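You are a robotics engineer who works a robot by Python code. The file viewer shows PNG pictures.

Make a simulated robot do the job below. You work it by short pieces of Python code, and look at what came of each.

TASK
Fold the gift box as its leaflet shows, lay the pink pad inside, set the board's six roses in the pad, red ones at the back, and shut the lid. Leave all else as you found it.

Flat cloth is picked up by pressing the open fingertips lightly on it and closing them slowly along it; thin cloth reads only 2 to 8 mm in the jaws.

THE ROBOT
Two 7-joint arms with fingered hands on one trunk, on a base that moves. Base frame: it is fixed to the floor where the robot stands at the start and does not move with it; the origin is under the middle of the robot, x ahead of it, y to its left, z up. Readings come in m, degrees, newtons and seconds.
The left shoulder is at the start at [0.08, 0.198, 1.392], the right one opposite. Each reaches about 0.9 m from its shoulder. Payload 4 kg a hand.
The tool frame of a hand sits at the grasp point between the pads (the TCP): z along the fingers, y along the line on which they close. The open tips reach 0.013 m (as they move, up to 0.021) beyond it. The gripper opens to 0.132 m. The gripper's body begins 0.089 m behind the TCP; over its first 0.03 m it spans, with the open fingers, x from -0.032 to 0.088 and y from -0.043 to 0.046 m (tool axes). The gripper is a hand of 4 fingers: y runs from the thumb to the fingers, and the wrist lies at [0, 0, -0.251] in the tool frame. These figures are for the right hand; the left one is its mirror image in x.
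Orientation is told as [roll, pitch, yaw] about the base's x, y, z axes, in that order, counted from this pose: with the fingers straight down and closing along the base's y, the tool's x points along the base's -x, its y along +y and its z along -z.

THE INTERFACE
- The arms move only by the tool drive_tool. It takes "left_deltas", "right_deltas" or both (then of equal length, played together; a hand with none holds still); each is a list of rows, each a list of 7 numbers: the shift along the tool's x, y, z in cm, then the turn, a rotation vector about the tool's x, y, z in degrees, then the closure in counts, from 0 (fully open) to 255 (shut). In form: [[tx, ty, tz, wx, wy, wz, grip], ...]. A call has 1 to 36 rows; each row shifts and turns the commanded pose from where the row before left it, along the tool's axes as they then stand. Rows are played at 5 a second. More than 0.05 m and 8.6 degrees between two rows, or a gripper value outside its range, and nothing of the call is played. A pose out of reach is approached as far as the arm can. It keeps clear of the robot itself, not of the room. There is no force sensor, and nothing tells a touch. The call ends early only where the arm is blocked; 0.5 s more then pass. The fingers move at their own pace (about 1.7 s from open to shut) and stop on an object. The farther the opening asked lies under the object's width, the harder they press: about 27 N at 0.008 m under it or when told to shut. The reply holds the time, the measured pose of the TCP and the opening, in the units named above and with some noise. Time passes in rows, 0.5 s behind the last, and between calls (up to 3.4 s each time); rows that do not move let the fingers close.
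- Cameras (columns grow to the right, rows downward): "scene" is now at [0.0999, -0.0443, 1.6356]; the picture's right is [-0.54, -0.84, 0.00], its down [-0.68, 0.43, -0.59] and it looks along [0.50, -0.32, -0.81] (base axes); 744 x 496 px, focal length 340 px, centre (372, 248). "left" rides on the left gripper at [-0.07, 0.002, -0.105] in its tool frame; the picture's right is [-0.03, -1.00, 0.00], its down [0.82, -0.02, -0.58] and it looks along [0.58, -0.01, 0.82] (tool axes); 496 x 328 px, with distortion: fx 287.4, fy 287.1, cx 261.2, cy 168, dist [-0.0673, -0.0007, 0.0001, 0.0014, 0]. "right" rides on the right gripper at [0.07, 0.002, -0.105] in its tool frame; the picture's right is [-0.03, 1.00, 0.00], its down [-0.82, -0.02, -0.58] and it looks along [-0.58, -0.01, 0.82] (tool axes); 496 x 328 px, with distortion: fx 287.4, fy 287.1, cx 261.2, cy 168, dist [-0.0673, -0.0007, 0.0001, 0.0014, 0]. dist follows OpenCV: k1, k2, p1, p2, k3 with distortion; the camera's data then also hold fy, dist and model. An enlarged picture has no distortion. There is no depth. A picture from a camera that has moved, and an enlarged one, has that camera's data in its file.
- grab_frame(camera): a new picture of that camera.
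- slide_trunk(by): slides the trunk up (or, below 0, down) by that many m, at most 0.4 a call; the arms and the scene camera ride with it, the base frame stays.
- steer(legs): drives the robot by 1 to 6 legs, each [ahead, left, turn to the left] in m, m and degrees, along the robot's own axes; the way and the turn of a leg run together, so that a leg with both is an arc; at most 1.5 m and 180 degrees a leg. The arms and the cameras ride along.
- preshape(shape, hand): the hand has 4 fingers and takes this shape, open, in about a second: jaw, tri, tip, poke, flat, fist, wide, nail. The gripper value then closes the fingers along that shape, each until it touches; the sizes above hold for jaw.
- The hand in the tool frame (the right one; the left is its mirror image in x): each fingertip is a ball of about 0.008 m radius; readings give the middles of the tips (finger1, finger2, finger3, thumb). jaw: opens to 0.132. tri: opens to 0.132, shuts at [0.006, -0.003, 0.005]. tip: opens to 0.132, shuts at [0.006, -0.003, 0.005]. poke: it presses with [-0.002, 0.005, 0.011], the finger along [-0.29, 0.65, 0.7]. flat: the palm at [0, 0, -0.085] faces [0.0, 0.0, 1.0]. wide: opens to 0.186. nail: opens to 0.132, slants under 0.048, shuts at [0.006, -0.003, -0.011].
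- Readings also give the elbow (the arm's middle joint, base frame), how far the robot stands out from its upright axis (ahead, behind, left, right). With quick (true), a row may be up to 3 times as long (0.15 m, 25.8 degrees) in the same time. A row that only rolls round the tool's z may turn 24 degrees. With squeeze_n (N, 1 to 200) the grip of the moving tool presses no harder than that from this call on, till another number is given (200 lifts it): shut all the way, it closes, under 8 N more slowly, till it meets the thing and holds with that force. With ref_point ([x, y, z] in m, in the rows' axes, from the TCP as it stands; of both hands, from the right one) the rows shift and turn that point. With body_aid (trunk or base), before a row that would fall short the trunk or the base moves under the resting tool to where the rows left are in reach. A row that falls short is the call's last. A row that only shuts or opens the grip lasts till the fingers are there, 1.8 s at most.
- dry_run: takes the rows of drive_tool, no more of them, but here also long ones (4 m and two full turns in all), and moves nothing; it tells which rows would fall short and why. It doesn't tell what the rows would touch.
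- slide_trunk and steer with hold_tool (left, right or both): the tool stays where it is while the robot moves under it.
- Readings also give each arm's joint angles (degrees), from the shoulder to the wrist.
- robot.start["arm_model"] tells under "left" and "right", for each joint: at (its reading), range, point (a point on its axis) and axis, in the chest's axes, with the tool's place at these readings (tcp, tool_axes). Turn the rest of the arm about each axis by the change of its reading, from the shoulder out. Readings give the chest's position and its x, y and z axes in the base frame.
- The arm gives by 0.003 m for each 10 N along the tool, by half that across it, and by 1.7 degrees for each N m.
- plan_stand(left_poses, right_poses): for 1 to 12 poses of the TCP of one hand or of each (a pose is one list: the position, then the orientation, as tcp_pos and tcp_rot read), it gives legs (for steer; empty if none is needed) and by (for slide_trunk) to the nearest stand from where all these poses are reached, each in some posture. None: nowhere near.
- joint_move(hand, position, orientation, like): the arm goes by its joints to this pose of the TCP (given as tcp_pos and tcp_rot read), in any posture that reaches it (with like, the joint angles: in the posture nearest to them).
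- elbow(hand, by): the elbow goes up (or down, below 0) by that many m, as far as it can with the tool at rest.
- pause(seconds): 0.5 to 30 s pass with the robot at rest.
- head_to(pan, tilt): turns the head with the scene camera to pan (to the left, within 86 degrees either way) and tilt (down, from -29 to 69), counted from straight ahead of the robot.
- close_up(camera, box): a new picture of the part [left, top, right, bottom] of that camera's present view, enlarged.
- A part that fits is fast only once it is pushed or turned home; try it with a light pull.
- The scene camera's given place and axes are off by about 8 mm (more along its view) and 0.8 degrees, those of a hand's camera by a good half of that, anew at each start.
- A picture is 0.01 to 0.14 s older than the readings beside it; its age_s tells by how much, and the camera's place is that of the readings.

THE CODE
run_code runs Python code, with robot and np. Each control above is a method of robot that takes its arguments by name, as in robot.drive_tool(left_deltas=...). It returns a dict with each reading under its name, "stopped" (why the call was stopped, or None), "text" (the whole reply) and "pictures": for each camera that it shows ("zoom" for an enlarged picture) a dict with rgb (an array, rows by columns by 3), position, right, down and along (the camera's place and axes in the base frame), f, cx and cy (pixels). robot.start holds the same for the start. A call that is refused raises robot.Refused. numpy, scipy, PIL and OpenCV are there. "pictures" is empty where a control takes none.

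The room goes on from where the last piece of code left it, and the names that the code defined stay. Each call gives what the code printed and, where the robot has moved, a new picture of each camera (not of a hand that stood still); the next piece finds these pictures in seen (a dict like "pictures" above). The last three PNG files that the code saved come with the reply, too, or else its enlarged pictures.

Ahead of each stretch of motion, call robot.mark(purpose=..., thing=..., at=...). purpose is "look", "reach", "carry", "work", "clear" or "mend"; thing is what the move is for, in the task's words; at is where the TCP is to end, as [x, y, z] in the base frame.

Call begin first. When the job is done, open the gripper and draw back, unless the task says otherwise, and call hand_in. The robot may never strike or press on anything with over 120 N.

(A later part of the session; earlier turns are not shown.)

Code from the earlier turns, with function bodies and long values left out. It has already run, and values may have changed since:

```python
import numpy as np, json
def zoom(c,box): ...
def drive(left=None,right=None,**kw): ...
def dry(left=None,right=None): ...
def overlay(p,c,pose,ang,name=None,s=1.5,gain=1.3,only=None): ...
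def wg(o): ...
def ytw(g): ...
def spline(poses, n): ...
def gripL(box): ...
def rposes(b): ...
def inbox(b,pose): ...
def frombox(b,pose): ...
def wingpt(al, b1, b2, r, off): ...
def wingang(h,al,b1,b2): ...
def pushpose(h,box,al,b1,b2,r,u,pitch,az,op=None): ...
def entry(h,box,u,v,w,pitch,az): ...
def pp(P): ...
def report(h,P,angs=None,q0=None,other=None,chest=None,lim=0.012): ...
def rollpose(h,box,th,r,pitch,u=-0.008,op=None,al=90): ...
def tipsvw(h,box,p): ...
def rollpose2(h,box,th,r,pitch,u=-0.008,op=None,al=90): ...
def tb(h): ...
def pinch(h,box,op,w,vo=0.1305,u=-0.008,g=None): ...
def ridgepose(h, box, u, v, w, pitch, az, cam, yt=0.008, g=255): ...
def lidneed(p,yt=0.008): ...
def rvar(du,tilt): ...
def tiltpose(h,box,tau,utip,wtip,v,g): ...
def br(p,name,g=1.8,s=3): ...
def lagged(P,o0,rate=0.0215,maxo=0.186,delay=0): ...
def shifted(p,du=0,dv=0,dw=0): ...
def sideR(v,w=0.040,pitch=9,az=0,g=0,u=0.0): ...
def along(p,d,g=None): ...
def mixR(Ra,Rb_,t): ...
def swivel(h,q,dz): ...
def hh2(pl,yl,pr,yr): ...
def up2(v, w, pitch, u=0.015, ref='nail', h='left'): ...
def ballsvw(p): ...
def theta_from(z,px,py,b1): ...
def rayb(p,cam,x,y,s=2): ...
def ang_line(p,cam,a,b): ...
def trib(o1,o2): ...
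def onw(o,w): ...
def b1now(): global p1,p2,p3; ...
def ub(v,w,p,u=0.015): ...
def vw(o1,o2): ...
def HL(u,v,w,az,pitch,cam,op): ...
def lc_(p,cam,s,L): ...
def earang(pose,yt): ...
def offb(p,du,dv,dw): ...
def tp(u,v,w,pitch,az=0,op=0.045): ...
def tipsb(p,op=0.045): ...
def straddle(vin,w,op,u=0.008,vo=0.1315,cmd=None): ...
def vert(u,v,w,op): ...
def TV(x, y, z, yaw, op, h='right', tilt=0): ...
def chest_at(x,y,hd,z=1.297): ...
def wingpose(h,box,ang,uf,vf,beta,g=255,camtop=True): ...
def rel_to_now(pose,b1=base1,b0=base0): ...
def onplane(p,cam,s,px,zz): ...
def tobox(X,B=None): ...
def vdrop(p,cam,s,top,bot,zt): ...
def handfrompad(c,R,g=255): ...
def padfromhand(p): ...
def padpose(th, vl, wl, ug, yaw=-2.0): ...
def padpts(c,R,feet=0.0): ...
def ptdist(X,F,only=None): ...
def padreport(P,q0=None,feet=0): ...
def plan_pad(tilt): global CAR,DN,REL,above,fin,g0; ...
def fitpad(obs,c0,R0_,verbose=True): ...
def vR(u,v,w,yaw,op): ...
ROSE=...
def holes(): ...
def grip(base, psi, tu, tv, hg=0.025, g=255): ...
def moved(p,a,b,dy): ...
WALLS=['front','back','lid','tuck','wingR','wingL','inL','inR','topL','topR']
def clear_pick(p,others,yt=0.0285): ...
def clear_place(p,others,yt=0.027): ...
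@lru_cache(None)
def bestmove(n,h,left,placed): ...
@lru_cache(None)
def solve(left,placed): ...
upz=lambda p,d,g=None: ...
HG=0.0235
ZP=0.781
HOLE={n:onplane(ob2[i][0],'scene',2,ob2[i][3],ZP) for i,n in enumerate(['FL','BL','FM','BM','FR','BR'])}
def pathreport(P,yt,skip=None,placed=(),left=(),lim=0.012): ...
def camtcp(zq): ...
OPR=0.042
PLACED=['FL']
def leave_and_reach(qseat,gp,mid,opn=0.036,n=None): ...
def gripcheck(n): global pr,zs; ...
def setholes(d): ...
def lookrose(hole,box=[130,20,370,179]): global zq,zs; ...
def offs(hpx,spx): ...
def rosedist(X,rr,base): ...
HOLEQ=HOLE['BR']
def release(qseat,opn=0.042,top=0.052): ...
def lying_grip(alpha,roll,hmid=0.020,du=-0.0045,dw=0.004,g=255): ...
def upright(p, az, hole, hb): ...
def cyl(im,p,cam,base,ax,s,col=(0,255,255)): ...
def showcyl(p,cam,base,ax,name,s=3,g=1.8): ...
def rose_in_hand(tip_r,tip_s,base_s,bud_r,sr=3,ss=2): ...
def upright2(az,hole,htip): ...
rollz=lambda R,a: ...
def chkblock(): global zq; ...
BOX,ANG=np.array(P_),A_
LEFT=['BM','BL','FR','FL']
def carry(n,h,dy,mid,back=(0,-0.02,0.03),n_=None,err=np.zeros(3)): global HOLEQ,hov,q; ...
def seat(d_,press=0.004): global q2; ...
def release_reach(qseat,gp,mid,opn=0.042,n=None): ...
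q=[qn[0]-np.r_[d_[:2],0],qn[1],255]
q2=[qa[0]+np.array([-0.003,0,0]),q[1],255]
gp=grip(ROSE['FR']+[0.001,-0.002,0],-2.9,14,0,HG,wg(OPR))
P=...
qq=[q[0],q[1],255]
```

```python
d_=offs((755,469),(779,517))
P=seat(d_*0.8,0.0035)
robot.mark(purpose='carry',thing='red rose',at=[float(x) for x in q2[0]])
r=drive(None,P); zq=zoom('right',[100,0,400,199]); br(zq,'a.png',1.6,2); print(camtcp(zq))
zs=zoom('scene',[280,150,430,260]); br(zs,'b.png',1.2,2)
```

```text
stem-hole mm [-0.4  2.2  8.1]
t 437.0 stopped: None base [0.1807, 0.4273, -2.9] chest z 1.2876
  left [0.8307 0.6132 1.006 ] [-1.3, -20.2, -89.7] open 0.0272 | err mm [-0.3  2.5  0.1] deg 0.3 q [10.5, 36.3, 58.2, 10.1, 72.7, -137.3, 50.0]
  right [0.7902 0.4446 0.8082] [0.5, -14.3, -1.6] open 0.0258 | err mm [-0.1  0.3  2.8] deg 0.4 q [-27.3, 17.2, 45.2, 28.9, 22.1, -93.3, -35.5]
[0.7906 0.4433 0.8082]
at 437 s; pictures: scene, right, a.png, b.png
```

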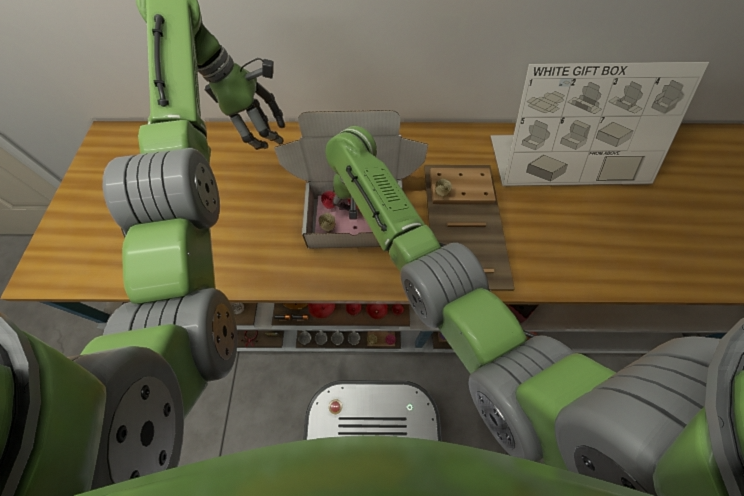

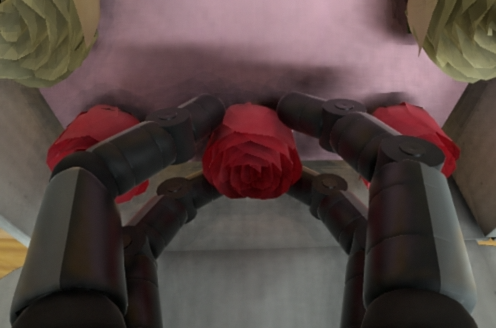

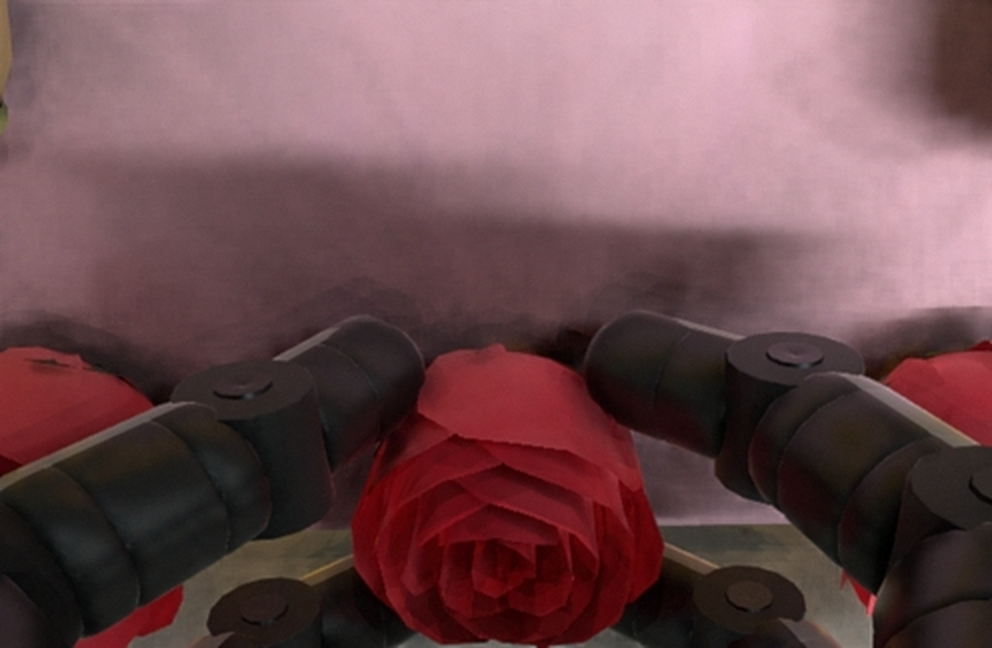

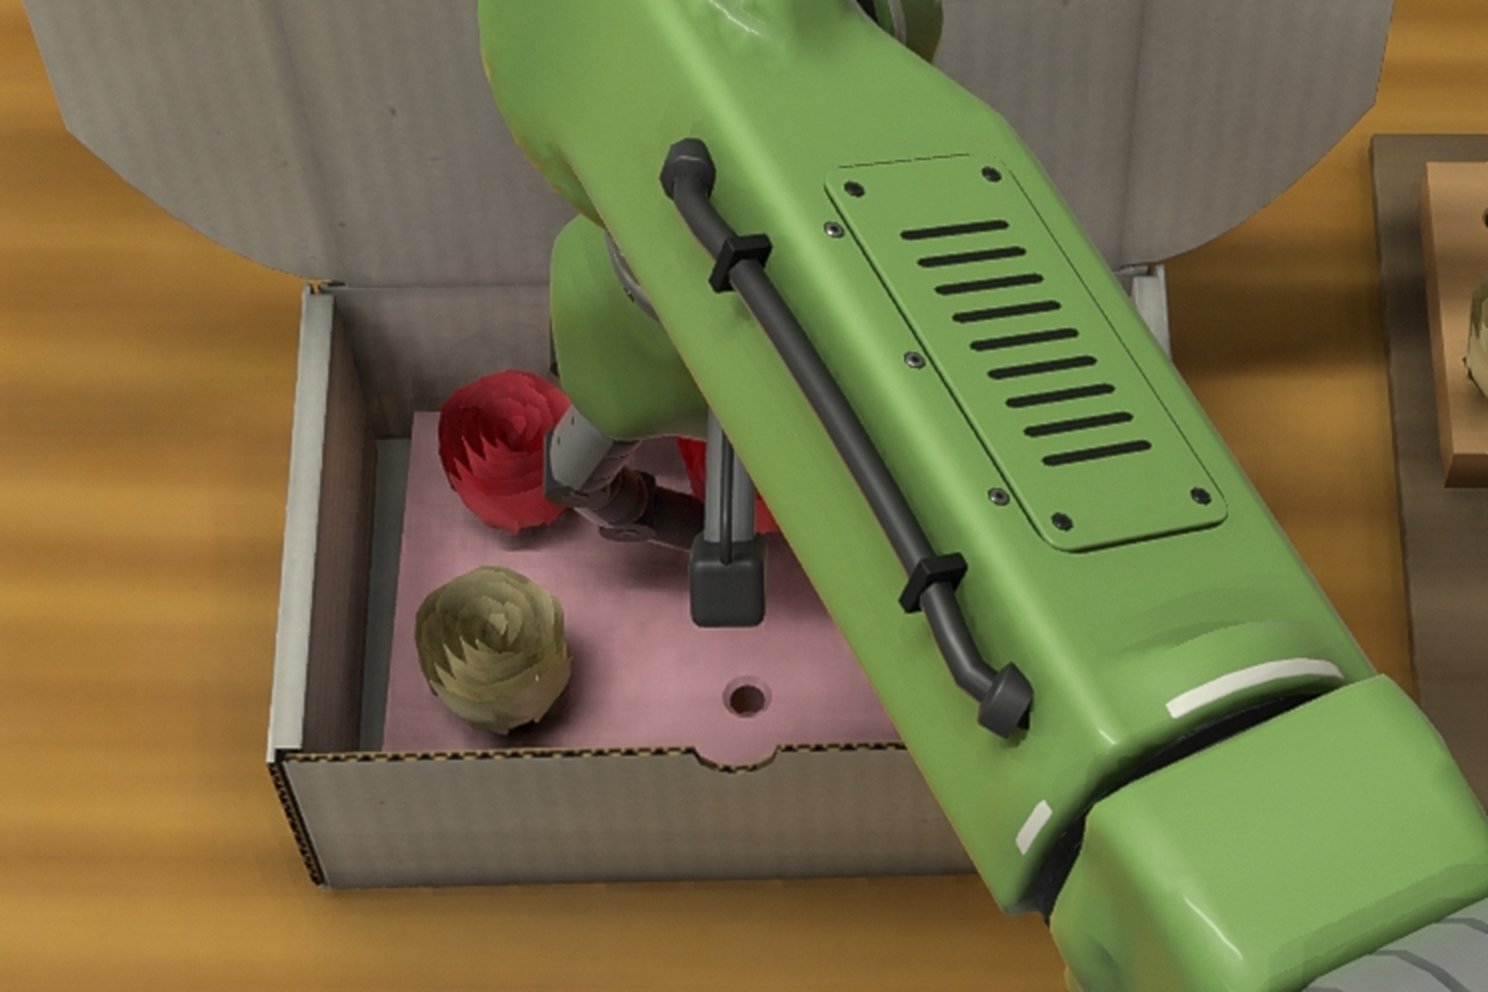

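```python
PLACED.append('BM')
gp=grip(ROSE['FL']+[0.0005,-0.001,0],-2.9,13,0,HG,wg(OPR))
P=release_reach(q2,gp,[(0.768,0.385,0.888,0.3),(0.757,0.30,0.89,0.6),(0.775,0.225,0.882,0.95)],opn=0.040)
print(len(P)); pathreport(P,None,placed=['FL','BR','FR','BL'],left=[],lim=0.03)
print(WALLS)
dry(None,P)
```

```text
22
0 [0.79  0.444 0.807] [-27  18  44  28  22 -93 -36] e0.0 g0.14 {'back': 13, 'lid': 17} rose 0.003 hh 0.10
1 [0.79  0.444 0.807] [-27  18  44  28  22 -93 -36] e0.0 g0.14 {'back': 13, 'lid': 17} rose 0.003 hh 0.10
2 [0.79  0.444 0.807] [-27  18  44  28  22 -93 -36] e0.0 g0.14 {'back': 13, 'lid': 17} rose 0.003 hh 0.10
3 [0.79  0.444 0.812] [-27  18  45  28  23 -94 -36] e0.0 g0.14 {'back': 13, 'lid': 16} rose 0.005 hh 0.10
4 [0.79  0.444 0.82 ] [-27  18  46  29  23 -95 -35] e0.0 g0.14 {'back': 13, 'lid': 16} rose 0.009 hh 0.10
5 [0.79  0.444 0.831] [-27  17  48  29  24 -97 -35] e0.0 g0.13 {'back': 13, 'lid': 13} rose 0.012 hh 0.10
6 [0.79  0.444 0.844] [ -27   17   50   29   25 -100  -34] e0.0 g0.13 {'back': 15, 'lid': 13} rose 0.017 hh 0.10
7 [0.79  0.444 0.859] [ -27   16   52   29   26 -102  -33] e0.0 g0.13 {'back': 24, 'lid': 14, 'tuck': 27} rose 0.028 hh 0.09
8 [0.777 0.415 0.879] [ -24    9   60   33   30 -108  -33] e0.0 g0.06 {'lid': 27} rose 0.042 hh 0.12
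9 [0.768 0.384 0.888] [ -21    3   65   36   32 -111  -34] e0.0 g0.02 {} rose 0.054 hh 0.15
10 [0.761 0.35  0.889] [ -18   -1   68   39   34 -113  -37] e0.0 g-0.01 {} rose 0.053 hh 0.19
11 [0.757 0.314 0.89 ] [ -13   -5   70   42   35 -114  -40] e0.0 g-0.02 {} rose 0.058 hh 0.22
12 [0.759 0.277 0.889] [  -9   -6   70   43   37 -115  -44] e0.0 g-0.01 {} rose 0.077 hh 0.25
13 [0.768 0.238 0.885] [  -4   -3   68   42   37 -114  -49] e0.0 g-0.00 {} rose 0.105 hh 0.28
14 [0.783 0.221 0.878] [  -2    1   64   39   37 -111  -52] e0.0 g0.00 {'wingR': 26} rose 0.113 hh 0.30
15 [0.817 0.215 0.858] [  -1   12   54   34   33 -105  -56] e0.0 g0.00 {'wingR': 4} rose 0.108 hh 0.29
16 [0.817 0.215 0.843] [  -1   12   52   34   32 -102  -57] e0.0 g0.00 {'wingR': 5} rose 0.103 hh 0.30
17 [0.817 0.215 0.829] [  -1   13   50   33   31 -100  -58] e0.0 g0.00 {'wingR': 12} rose 0.099 hh 0.30
18 [0.817 0.215 0.819] [ -1  13  48  33  30 -98 -59] e0.0 g0.00 {'wingR': 16} rose 0.096 hh 0.30
19 [0.817 0.215 0.814] [ -1  13  47  33  30 -97 -59] e0.0 g0.00 {'wingR': 17} rose 0.094 hh 0.30
20 [0.817 0.215 0.813] [ -1  14  47  33  30 -97 -59] e0.0 g0.00 {'wingR': 17} rose 0.094 hh 0.30
21 [0.817 0.215 0.813] [ -1  14  47  33  30 -97 -59] e0.0 g0.00 {'wingR': 18} rose 0.102 hh 0.30
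['front', 'back', 'lid', 'tuck', 'wingR', 'wingL', 'inL', 'inR', 'topL', 'topR']
every row is in reach
right fingertips at the last pose, as now bent (base frame): [[0.801, 0.234, 0.805], [0.836, 0.232, 0.813], [0.834, 0.195, 0.813], [0.798, 0.197, 0.805]]
at 437 s; pictures: scene
```

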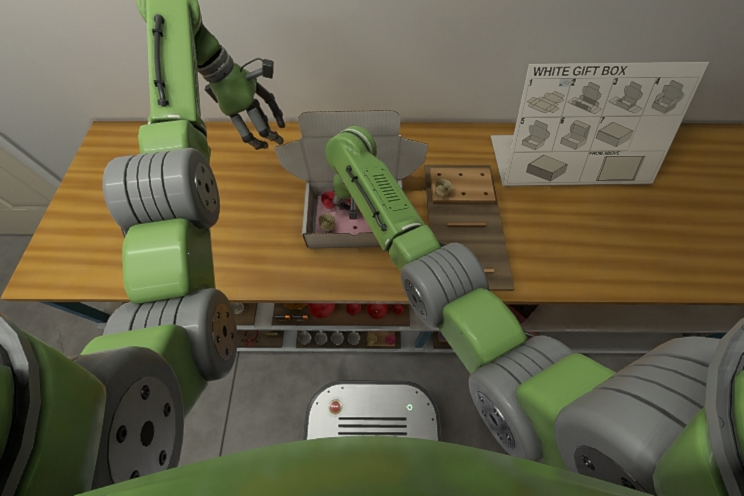

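```python
def sh(a,dx,dy,dz,g=None): return [a[0]+np.array([dx,dy,dz]),a[1],a[2] if g is None else g]
A=release(q2,0.040)
ks=[[np.array(m[:3]),mixR(A[-1][1],gp[1],m[3]),wg(OPR)] for m in [(0.768,0.385,0.888,0.3),(0.757,0.30,0.889,0.6),(0.768,0.228,0.878,0.95)]]
P=A+spline([A[-1]]+ks+[sh(gp,-0.020,-0.004,0.045)])+[sh(gp,-0.010,-0.002,0.031),sh(gp,-0.003,-0.001,0.018),sh(gp,0,0,0.007),sh(gp,0,0,0.001),gp,[gp[0],gp[1],255]]
pathreport(P[11:],None,placed=[],left=['FL'],lim=0.03)
dry(None,P)
```

```text
Traceback (most recent call last):
  File "code381", line 4, in <module>
    P=A+spline([A[-1]]+ks+[sh(gp,-0.020,-0.004,0.045)])+[sh(gp,-0.010,-0.002,0.031),sh(gp,-0.003,-0.001,0.018),sh(gp,0,0,0.007),sh(gp,0,0,0.001),gp,[gp[0],gp[1],255]]
        ~~~~~~^^^^^^^^^^^^^^^^^^^^^^^^^^^^^^^^^^^^^^^^^
TypeError: spline() missing 1 required positional argument: 'n'
at 437 s; pictures: none, as the robot has not moved
```

```python
P=A+spline([A[-1]]+ks+[sh(gp,-0.020,-0.004,0.045)],None)+[sh(gp,-0.010,-0.002,0.031),sh(gp,-0.003,-0.001,0.018),sh(gp,0,0,0.007),sh(gp,0,0,0.001),gp,[gp[0],gp[1],255]]
pathreport(P[11:],None,placed=[],left=['FL'],lim=0.03)
dry(None,P)
```

```text
0 [0.758 0.321 0.889] [ -14   -4   69   42   35 -114  -39] e0.0 g-0.02 {} rose 0.084 hh 0.21
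1 [0.757 0.287 0.889] [ -10   -6   69   43   37 -115  -43] e0.0 g-0.02 {} rose 0.067 hh 0.24
2 [0.762 0.251 0.884] [  -5   -5   68   43   37 -114  -47] e0.0 g-0.01 {} rose 0.054 hh 0.27
3 [0.77  0.225 0.876] [  -2   -2   65   42   37 -112  -51] e0.0 g-0.00 {} rose 0.046 hh 0.30
4 [0.797 0.211 0.858] [  -1    6   58   38   35 -107  -55] e0.0 g0.00 {'wingR': 19} rose 0.025 hh 0.30
5 [0.807 0.213 0.844] [  -1    9   54   36   33 -104  -57] e0.0 g0.00 {'wingR': 11} rose 0.012 hh 0.30
6 [0.814 0.214 0.831] [  -1   12   50   34   32 -101  -58] e0.0 g0.00 {'wingR': 13} rose 0.005 hh 0.30
7 [0.817 0.215 0.82 ] [ -1  13  48  34  30 -98 -59] e0.0 g0.00 {'wingR': 16} rose 0.005 hh 0.30
8 [0.817 0.215 0.814] [ -1  14  47  33  30 -97 -59] e0.0 g0.00 {'wingR': 17} rose 0.005 hh 0.30
9 [0.817 0.215 0.813] [ -1  14  47  33  30 -97 -59] e0.0 g0.00 {'wingR': 17} rose 0.005 hh 0.30
10 [0.817 0.215 0.813] [ -1  14  47  33  30 -97 -59] e0.0 g0.00 {'wingR': 18} rose -0.010 hh 0.30
every row is in reach
right fingertips at the last pose, as now bent (base frame): [[0.801, 0.234, 0.805], [0.836, 0.232, 0.813], [0.834, 0.195, 0.813], [0.798, 0.197, 0.805]]
at 437 s; pictures: scene
```

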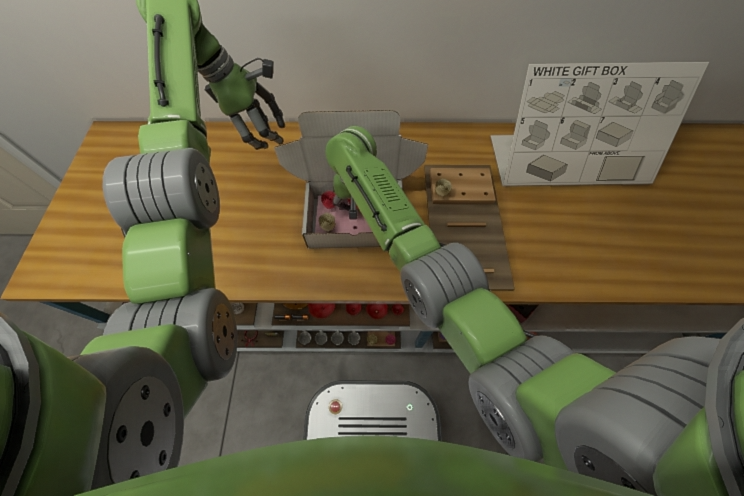

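```python
robot.mark(purpose='clear',thing='red rose (back middle)',at=[float(x) for x in P[7][0]])
r=drive(None,P[:8])
zq=zoom('right',[100,0,400,199]); br(zq,'c.png',1.6,2)
if not r['stopped']:
    robot.mark(purpose='reach',thing='cream rose',at=[float(x) for x in gp[0]])
    r=drive(None,P[8:]); gripcheck('FL')
```

```text
t 439.1 stopped: None base [0.1807, 0.4273, -2.9] chest z 1.2871
  left [0.8319 0.6125 1.006 ] [-1.3, -20.2, -89.7] open 0.0272 | err mm [0.9 1.8 0.1] deg 0.3 q [10.5, 36.3, 58.4, 10.1, 72.7, -137.4, 50.1]
  right [0.7914 0.4457 0.8595] [0.6, -14.3, -1.6] open 0.0406 | err mm [1.1 1.4 0.1] deg 0.4 q [-27.3, 15.7, 52.9, 29.4, 26.1, -102.1, -32.4]
t 443.8 stopped: None base [0.1807, 0.4273, -2.9] chest z 1.2879
  left [0.8314 0.6112 1.0053] [-1.3, -20.1, -89.7] open 0.0272 | err mm [ 0.4  0.5 -0.6] deg 0.3 q [10.5, 36.2, 58.4, 10.1, 72.7, -137.4, 50.1]
  right [0.8169 0.2156 0.8146] [0.5, -13.1, -2.9] open 0.0242 | err mm [-0.2  0.9  1.7] deg 0.2 q [-1.5, 11.5, 50.2, 32.4, 29.6, -96.9, -59.0]
[[0.0187, 0.0167, 0.0047], [-0.0174, 0.0186, 0.0047], [-0.0185, -0.0207, 0.0048], [0.0194, -0.0186, 0.0059]]
[[-0.017   0.0175  0.0209]
 [ 0.0182  0.0176  0.0291]
 [ 0.0174 -0.0217  0.0289]
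 [-0.0191 -0.0177  0.0193]] [0.0244 0.0254 0.0278 0.0261]
[-0.0013  0.0005  0.0006]
at 444 s; pictures: scene, right, c.png, b.png, a.png
```

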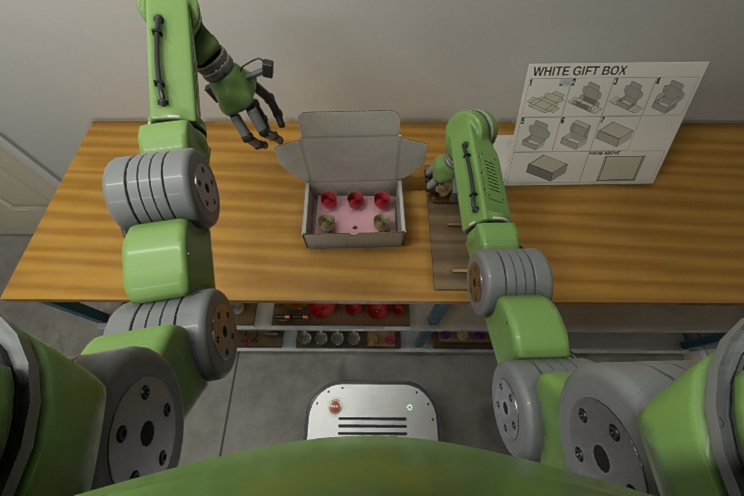

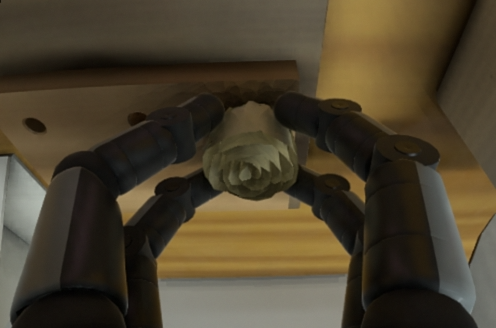

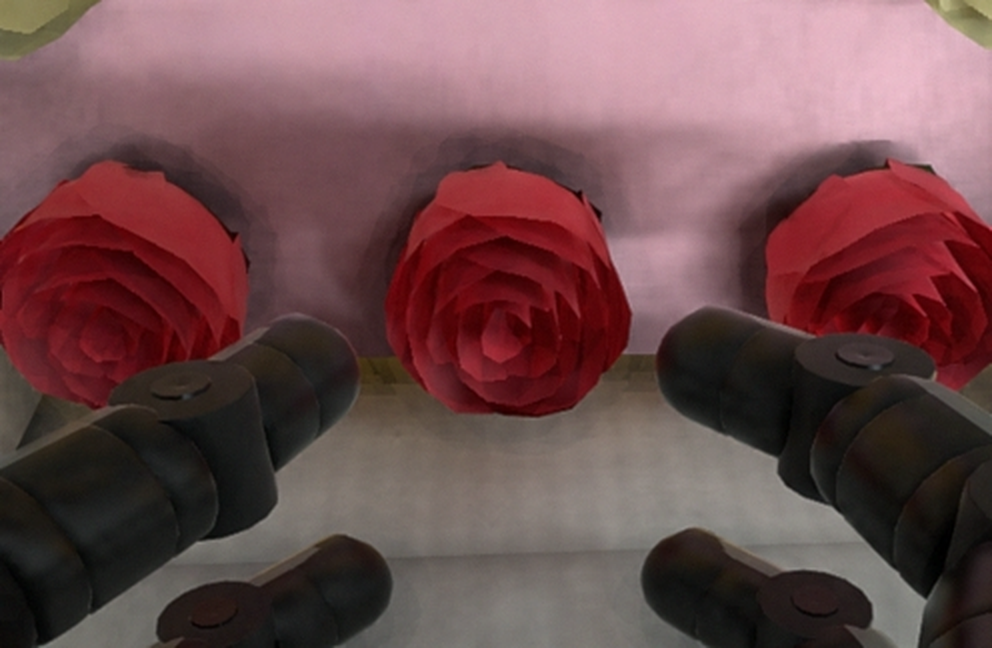

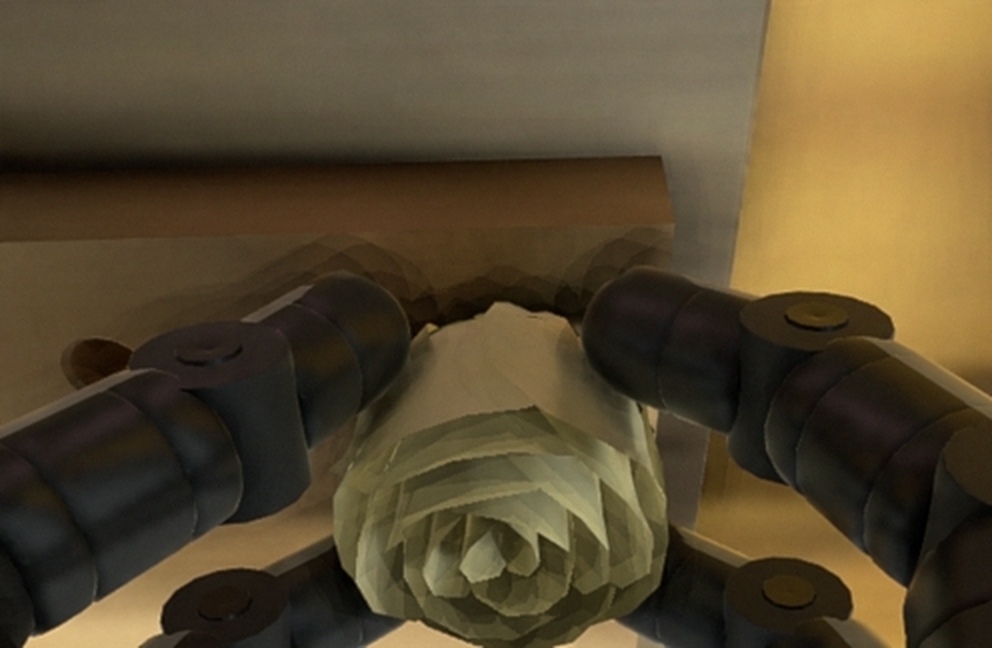

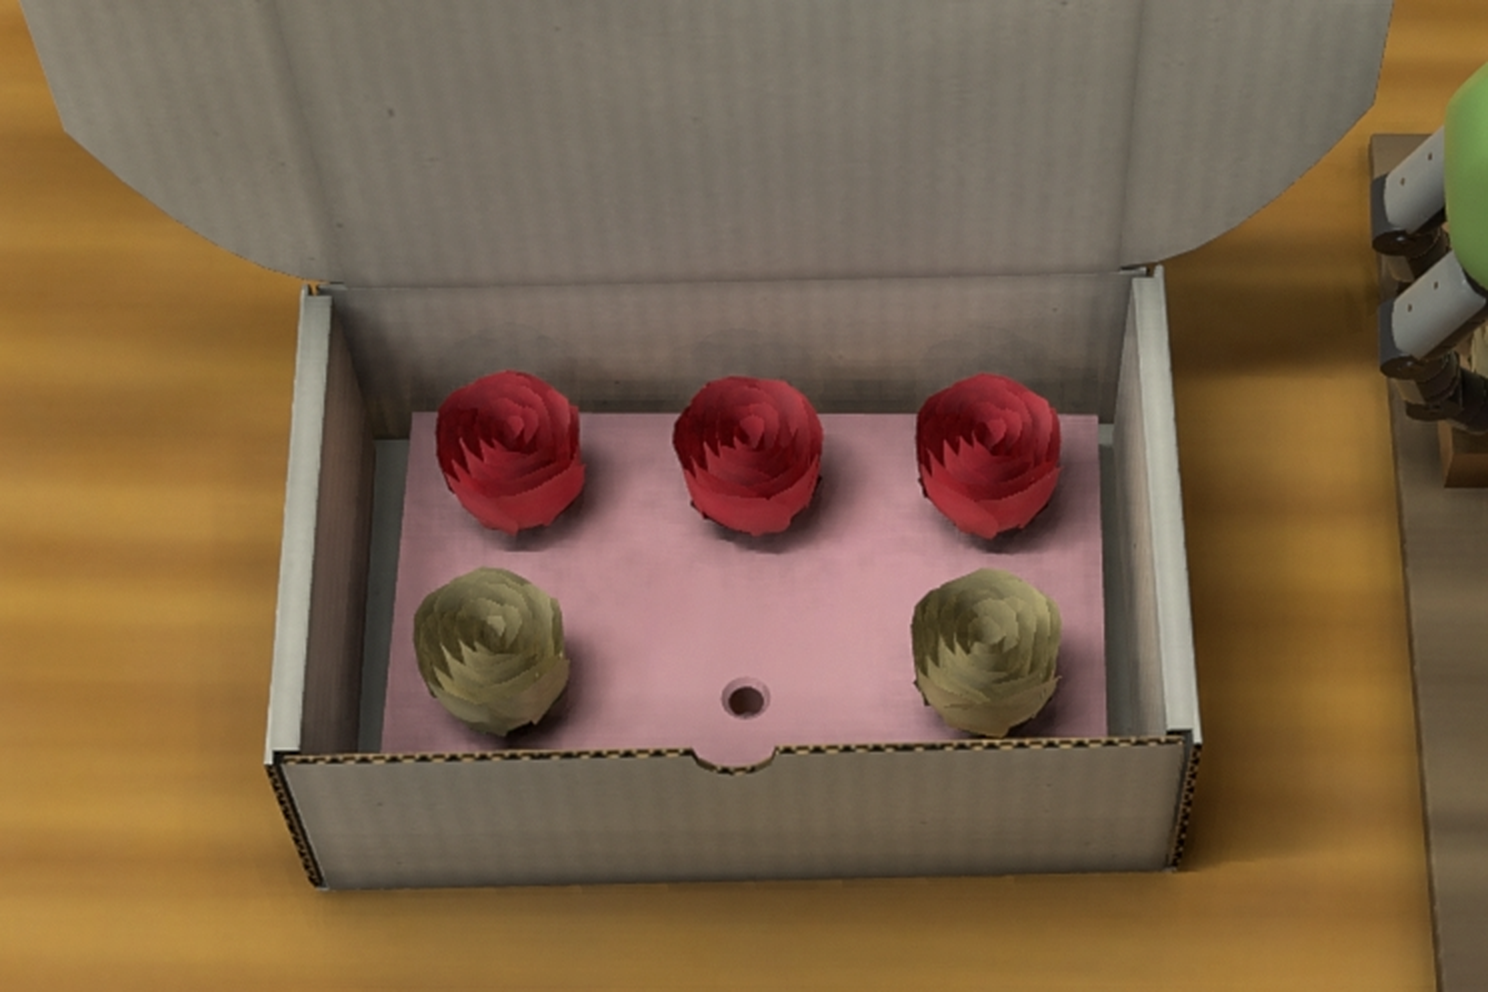

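```python
setholes({'FM':(746,696)})
for nm,px in (('padBL',(413,412)),('padBR',(1097,415)),('padL',(383,750)),('padR',(1105,738))):
    print(nm,np.round(tobox(onplane(zs,'scene',2,px,ZP),BOX),4))
print('FM',np.round(tobox(HOLE['FM'],BOX),4))
overlay(zs,'scene',BOX,ANG,'a.png',2)
LEFT.remove('FL')
g1=[gp[0],gp[1],255]; q=moved([gp[0]+np.array([-0.001,0.0007,0.0005]),gp[1],255],ROSE['FL'],HOLE['FM'],1.5); HOLEQ=HOLE['FM']; hov=upz(q,0.034)
ks=[[np.array(m[:3]),mixR(g1[1],q[1],m[3]),255] for m in [(0.765,0.25,0.888,0.3),(0.742,0.32,0.896,0.6),(0.731,0.39,0.89,0.9)]]
l1=sh(g1,-0.009,-0.002,0.03)
P=[upz(g1,0.005),sh(g1,-0.001,0,0.016),l1]+spline([l1,sh(g1,-0.028,0.003,0.055)]+ks+[[hov[0]+np.array([0.002,-0.012,0.03]),q[1],255],hov],None)+[upz(q,0.026),upz(q,0.021),upz(q,0.020)]
print(len(P)); pathreport(P,0.0195,placed=PLACED,left=[],lim=0.02)
qq=[q[0],q[1],255]; pathreport([upz(qq,-0.0035)],0.0195,placed=PLACED); pathreport(release(qq,0.04),None,placed=PLACED)
dry(None,P)
```

```text
FM [ 0.3 -1.4  0. ] 
padBL [0.0708 0.0984 0.0191]
padBR [ 0.0643 -0.1049  0.0191]
padL [-0.0445  0.1016  0.0191]
padR [-0.046  -0.101   0.0191]
FM [-0.0297 -0.0003  0.0191]
15
0 [0.817 0.215 0.818] [ -1  12  50  32  30 -97 -59] e0.0 g0.00 {'wingR': 17} rose 0.099 hh 0.30
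1 [0.816 0.215 0.829] [ -1  12  52  32  31 -99 -58] e0.0 g0.00 {'wingR': 15} rose 0.103 hh 0.30
2 [0.808 0.213 0.843] [  -1    9   56   34   32 -102  -57] e0.0 g0.00 {'wingR': 14} rose 0.112 hh 0.30
3 [0.788 0.218 0.869] [  -2    2   63   37   35 -109  -53] e0.0 g0.00 {} rose 0.118 hh 0.30
4 [0.769 0.242 0.886] [  -4   -4   69   40   37 -113  -49] e0.0 g-0.01 {} rose 0.109 hh 0.28
5 [0.756 0.271 0.892] [  -8   -7   73   41   37 -115  -44] e0.0 g-0.02 {} rose 0.089 hh 0.26
6 [0.746 0.304 0.896] [ -13   -9   74   42   37 -116  -40] e0.0 g-0.03 {} rose 0.070 hh 0.23
7 [0.739 0.337 0.896] [ -17   -9   75   41   36 -116  -36] e0.0 g-0.05 {} rose 0.059 hh 0.21
8 [0.733 0.371 0.893] [ -21   -8   74   40   34 -115  -32] e0.0 g-0.05 {} rose 0.056 hh 0.18
9 [0.729 0.405 0.887] [ -25   -6   72   39   33 -114  -29] e0.0 g-0.04 {} rose 0.050 hh 0.15
10 [0.726 0.435 0.874] [ -29   -3   69   37   31 -111  -27] e0.0 g-0.02 {} rose 0.040 hh 0.13
11 [0.724 0.448 0.843] [ -31   -1   64   36   28 -106  -28] e0.0 g-0.01 {'front': 19} rose 0.024 hh 0.13
12 [0.724 0.448 0.835] [ -31   -1   63   36   27 -104  -28] e0.0 g-0.01 {'front': 16} rose 0.021 hh 0.13
13 [0.724 0.448 0.83 ] [ -31   -1   63   36   27 -103  -29] e0.0 g-0.01 {'front': 14} rose 0.019 hh 0.13
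14 [0.724 0.448 0.829] [ -31   -1   63   36   27 -103  -29] e0.0 g-0.01 {'front': 14} rose 0.018 hh 0.13
0 [0.724 0.448 0.806] [ -31    0   58   36   25 -100  -30] e0.0 g0.00 {'front': 8} rose 0.008 hh 0.13
0 [0.724 0.448 0.808] [ -31    0   59   36   25 -100  -30] e0.0 g0.00 {'front': 9} rose 0.003 hh 0.13
1 [0.724 0.448 0.808] [ -31    0   59   36   25 -100  -30] e0.0 g0.00 {'front': 9} rose 0.003 hh 0.13
2 [0.724 0.448 0.808] [ -31    0   59   36   25 -100  -30] e0.0 g0.00 {'front': 9} rose 0.003 hh 0.13
3 [0.724 0.448 0.813] [ -31    0   59   36   25 -101  -30] e0.0 g-0.00 {'front': 11} rose 0.006 hh 0.13
4 [0.724 0.448 0.821] [ -31    0   60   37   26 -102  -29] e0.0 g-0.00 {} rose 0.009 hh 0.13
5 [0.724 0.448 0.832] [ -31   -1   62   37   27 -104  -28] e0.0 g-0.01 {} rose 0.012 hh 0.13
6 [0.724 0.448 0.845] [ -31   -1   64   37   28 -106  -27] e0.0 g-0.01 {} rose 0.018 hh 0.13
7 [0.724 0.448 0.86 ] [ -31   -1   66   37   29 -109  -26] e0.0 g-0.01 {} rose 0.029 hh 0.13
every row is in reach
right fingertips at the last pose, as now bent (base frame): [[0.708, 0.467, 0.82], [0.743, 0.468, 0.828], [0.742, 0.428, 0.828], [0.706, 0.431, 0.819]]
at 444 s; pictures: scene, a.png
```

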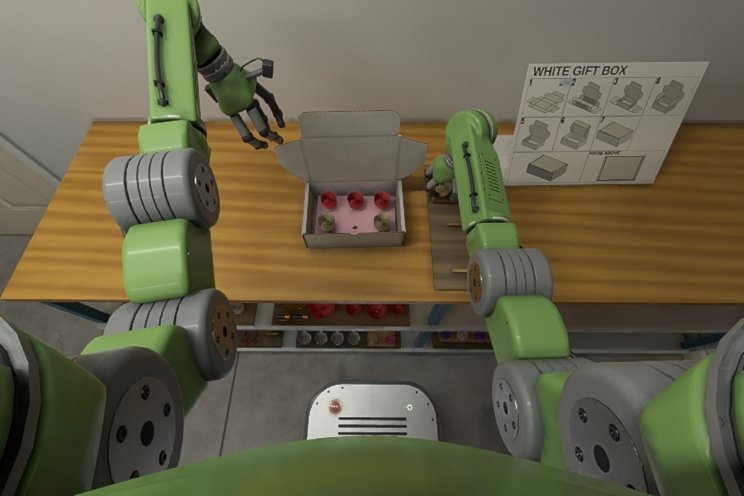

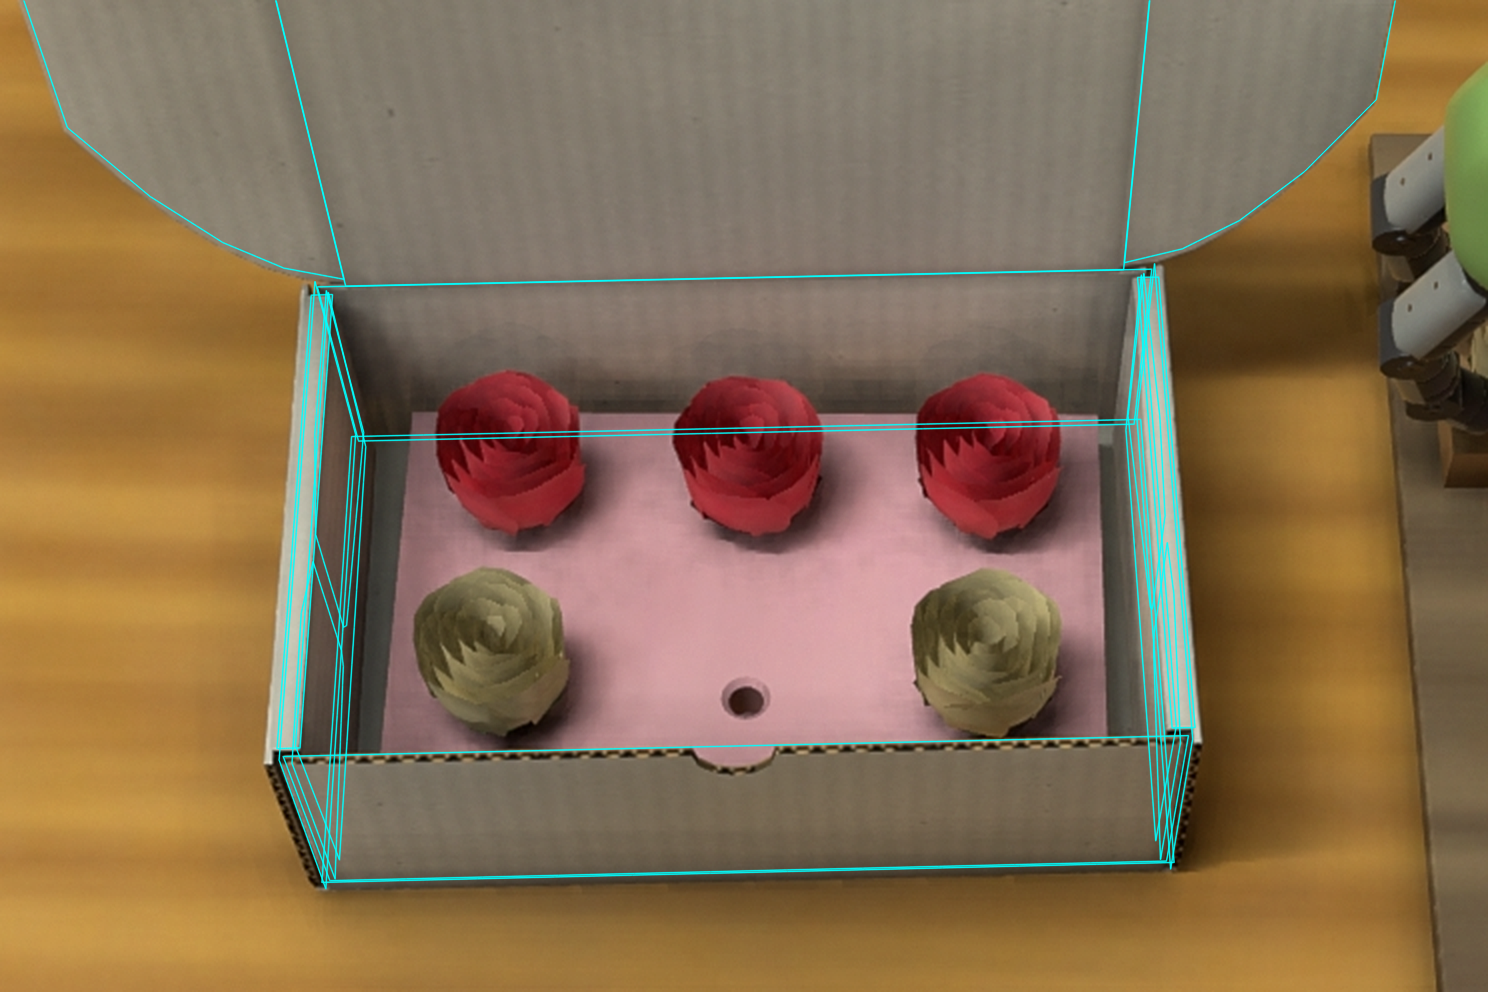

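```python
robot.mark(purpose='carry',thing='cream rose',at=[float(x) for x in q[0]])
r=drive(None,P); lookrose(HOLEQ)
```

```text
t 447.1 stopped: None base [0.1807, 0.4273, -2.9] chest z 1.2922
  left [0.8313 0.6133 1.0064] [-1.2, -20.2, -89.7] open 0.0272 | err mm [0.3 2.6 0.5] deg 0.3 q [10.5, 35.9, 57.7, 10.7, 72.3, -136.8, 49.5]
  right [0.7236 0.4501 0.8276] [0.3, -13.2, -1.5] open 0.0241 | err mm [-0.5  1.9 -1.8] deg 0.4 q [-31.1, -1.3, 63.2, 34.3, 25.2, -101.6, -28.6]
[749. 507.]
[765. 533.]
tcp-cmd [-0.2  1.5 -3.7]
at 447 s; pictures: scene, right, b.png, a.png
```

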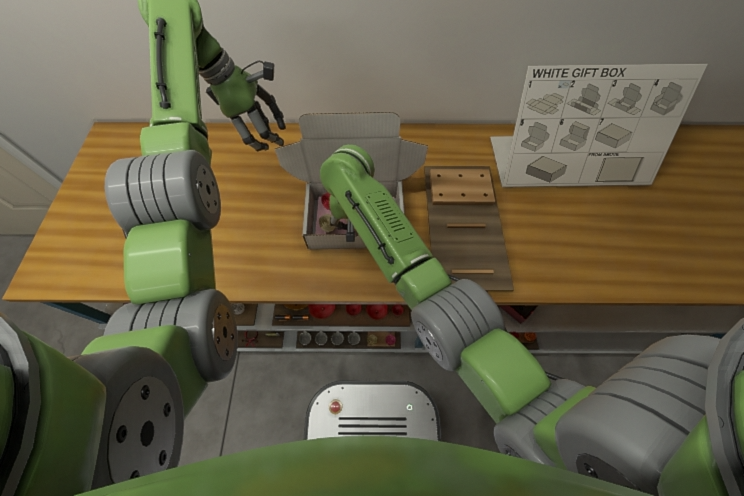

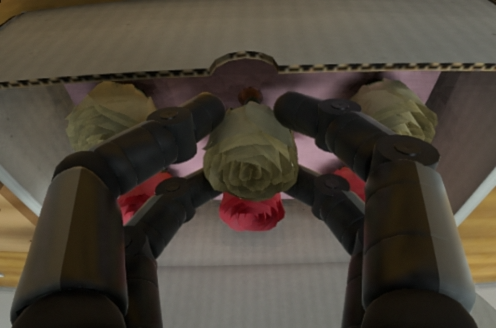

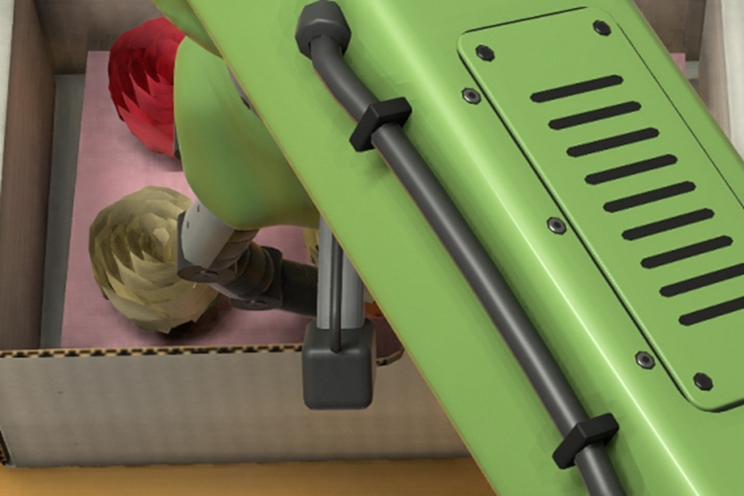

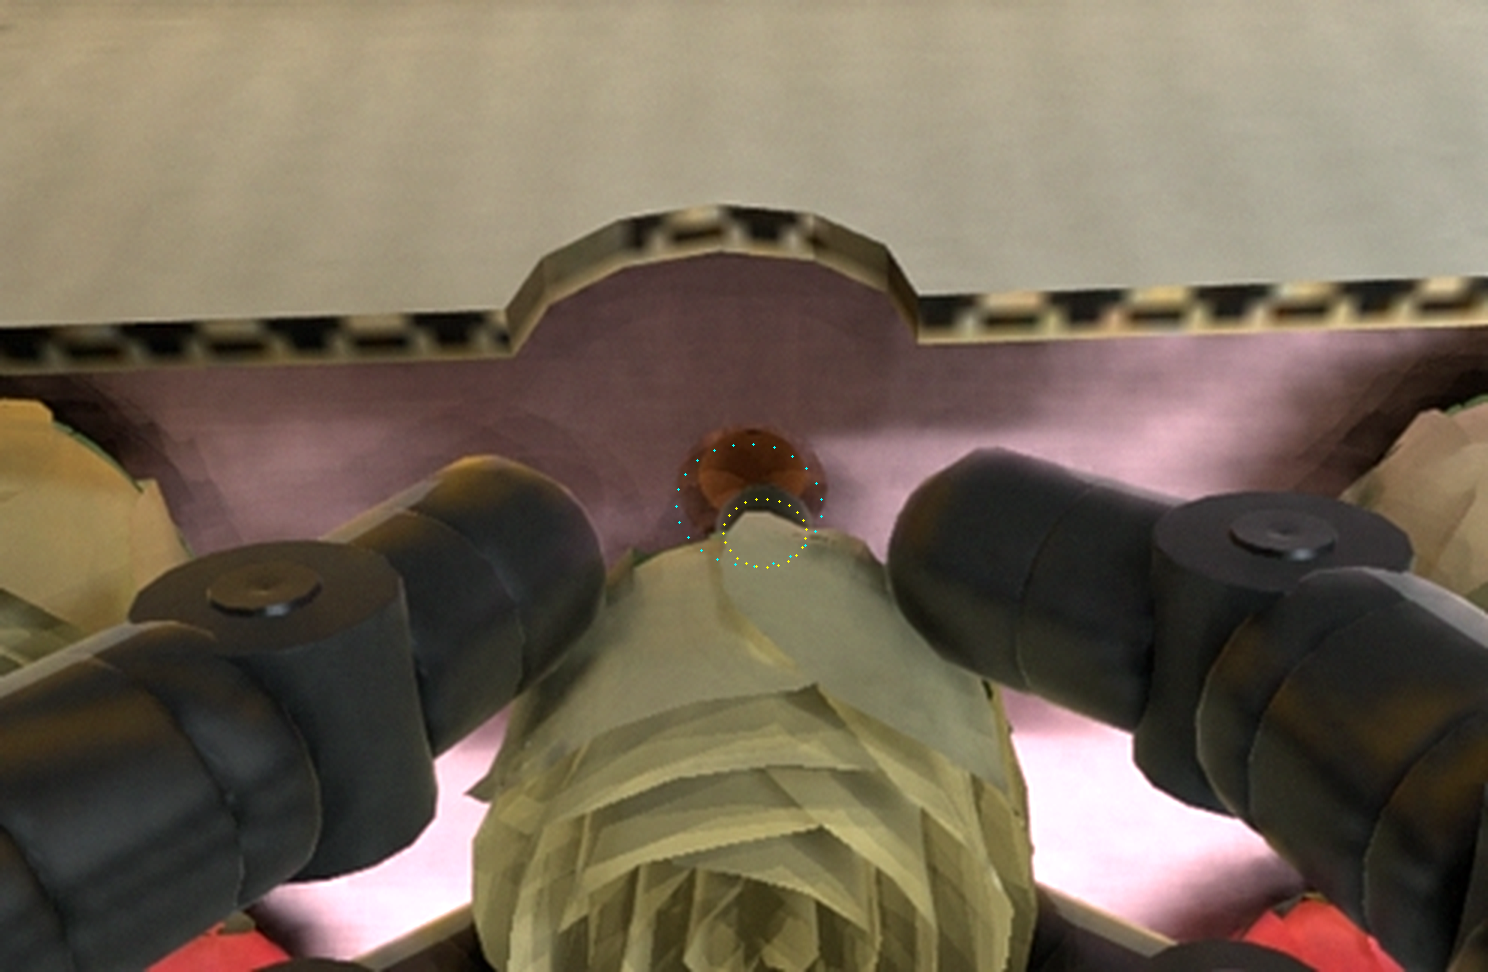

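```python
d_=offs((751,491),(763,521))
P=seat(d_*0.5,0.0035)[1:]
robot.mark(purpose='carry',thing='cream rose',at=[float(x) for x in q2[0]])
r=drive(None,P); zq=zoom('right',[100,0,400,199]); br(zq,'a.png',1.6,2); print(camtcp(zq))
zs=zoom('scene',[280,150,430,260]); br(zs,'b.png',1.2,2)
```

```text
stem-hole mm [0.1 1.1 4.6]
t 448.3 stopped: None base [0.1807, 0.4273, -2.9] chest z 1.2931
  left [0.8304 0.6133 1.0065] [-1.2, -20.2, -89.7] open 0.0272 | err mm [-0.6  2.6  0.6] deg 0.3 q [10.5, 36.0, 57.7, 10.7, 72.2, -136.7, 49.5]
  right [0.7236 0.4489 0.8064] [0.4, -13.4, -1.6] open 0.0243 | err mm [-0.4  1.2  0.5] deg 0.5 q [-31.1, -0.5, 60.1, 33.9, 23.5, -97.9, -30.0]
[0.7238 0.4477 0.8067]
at 448 s; pictures: scene, right, a.png, b.png
```

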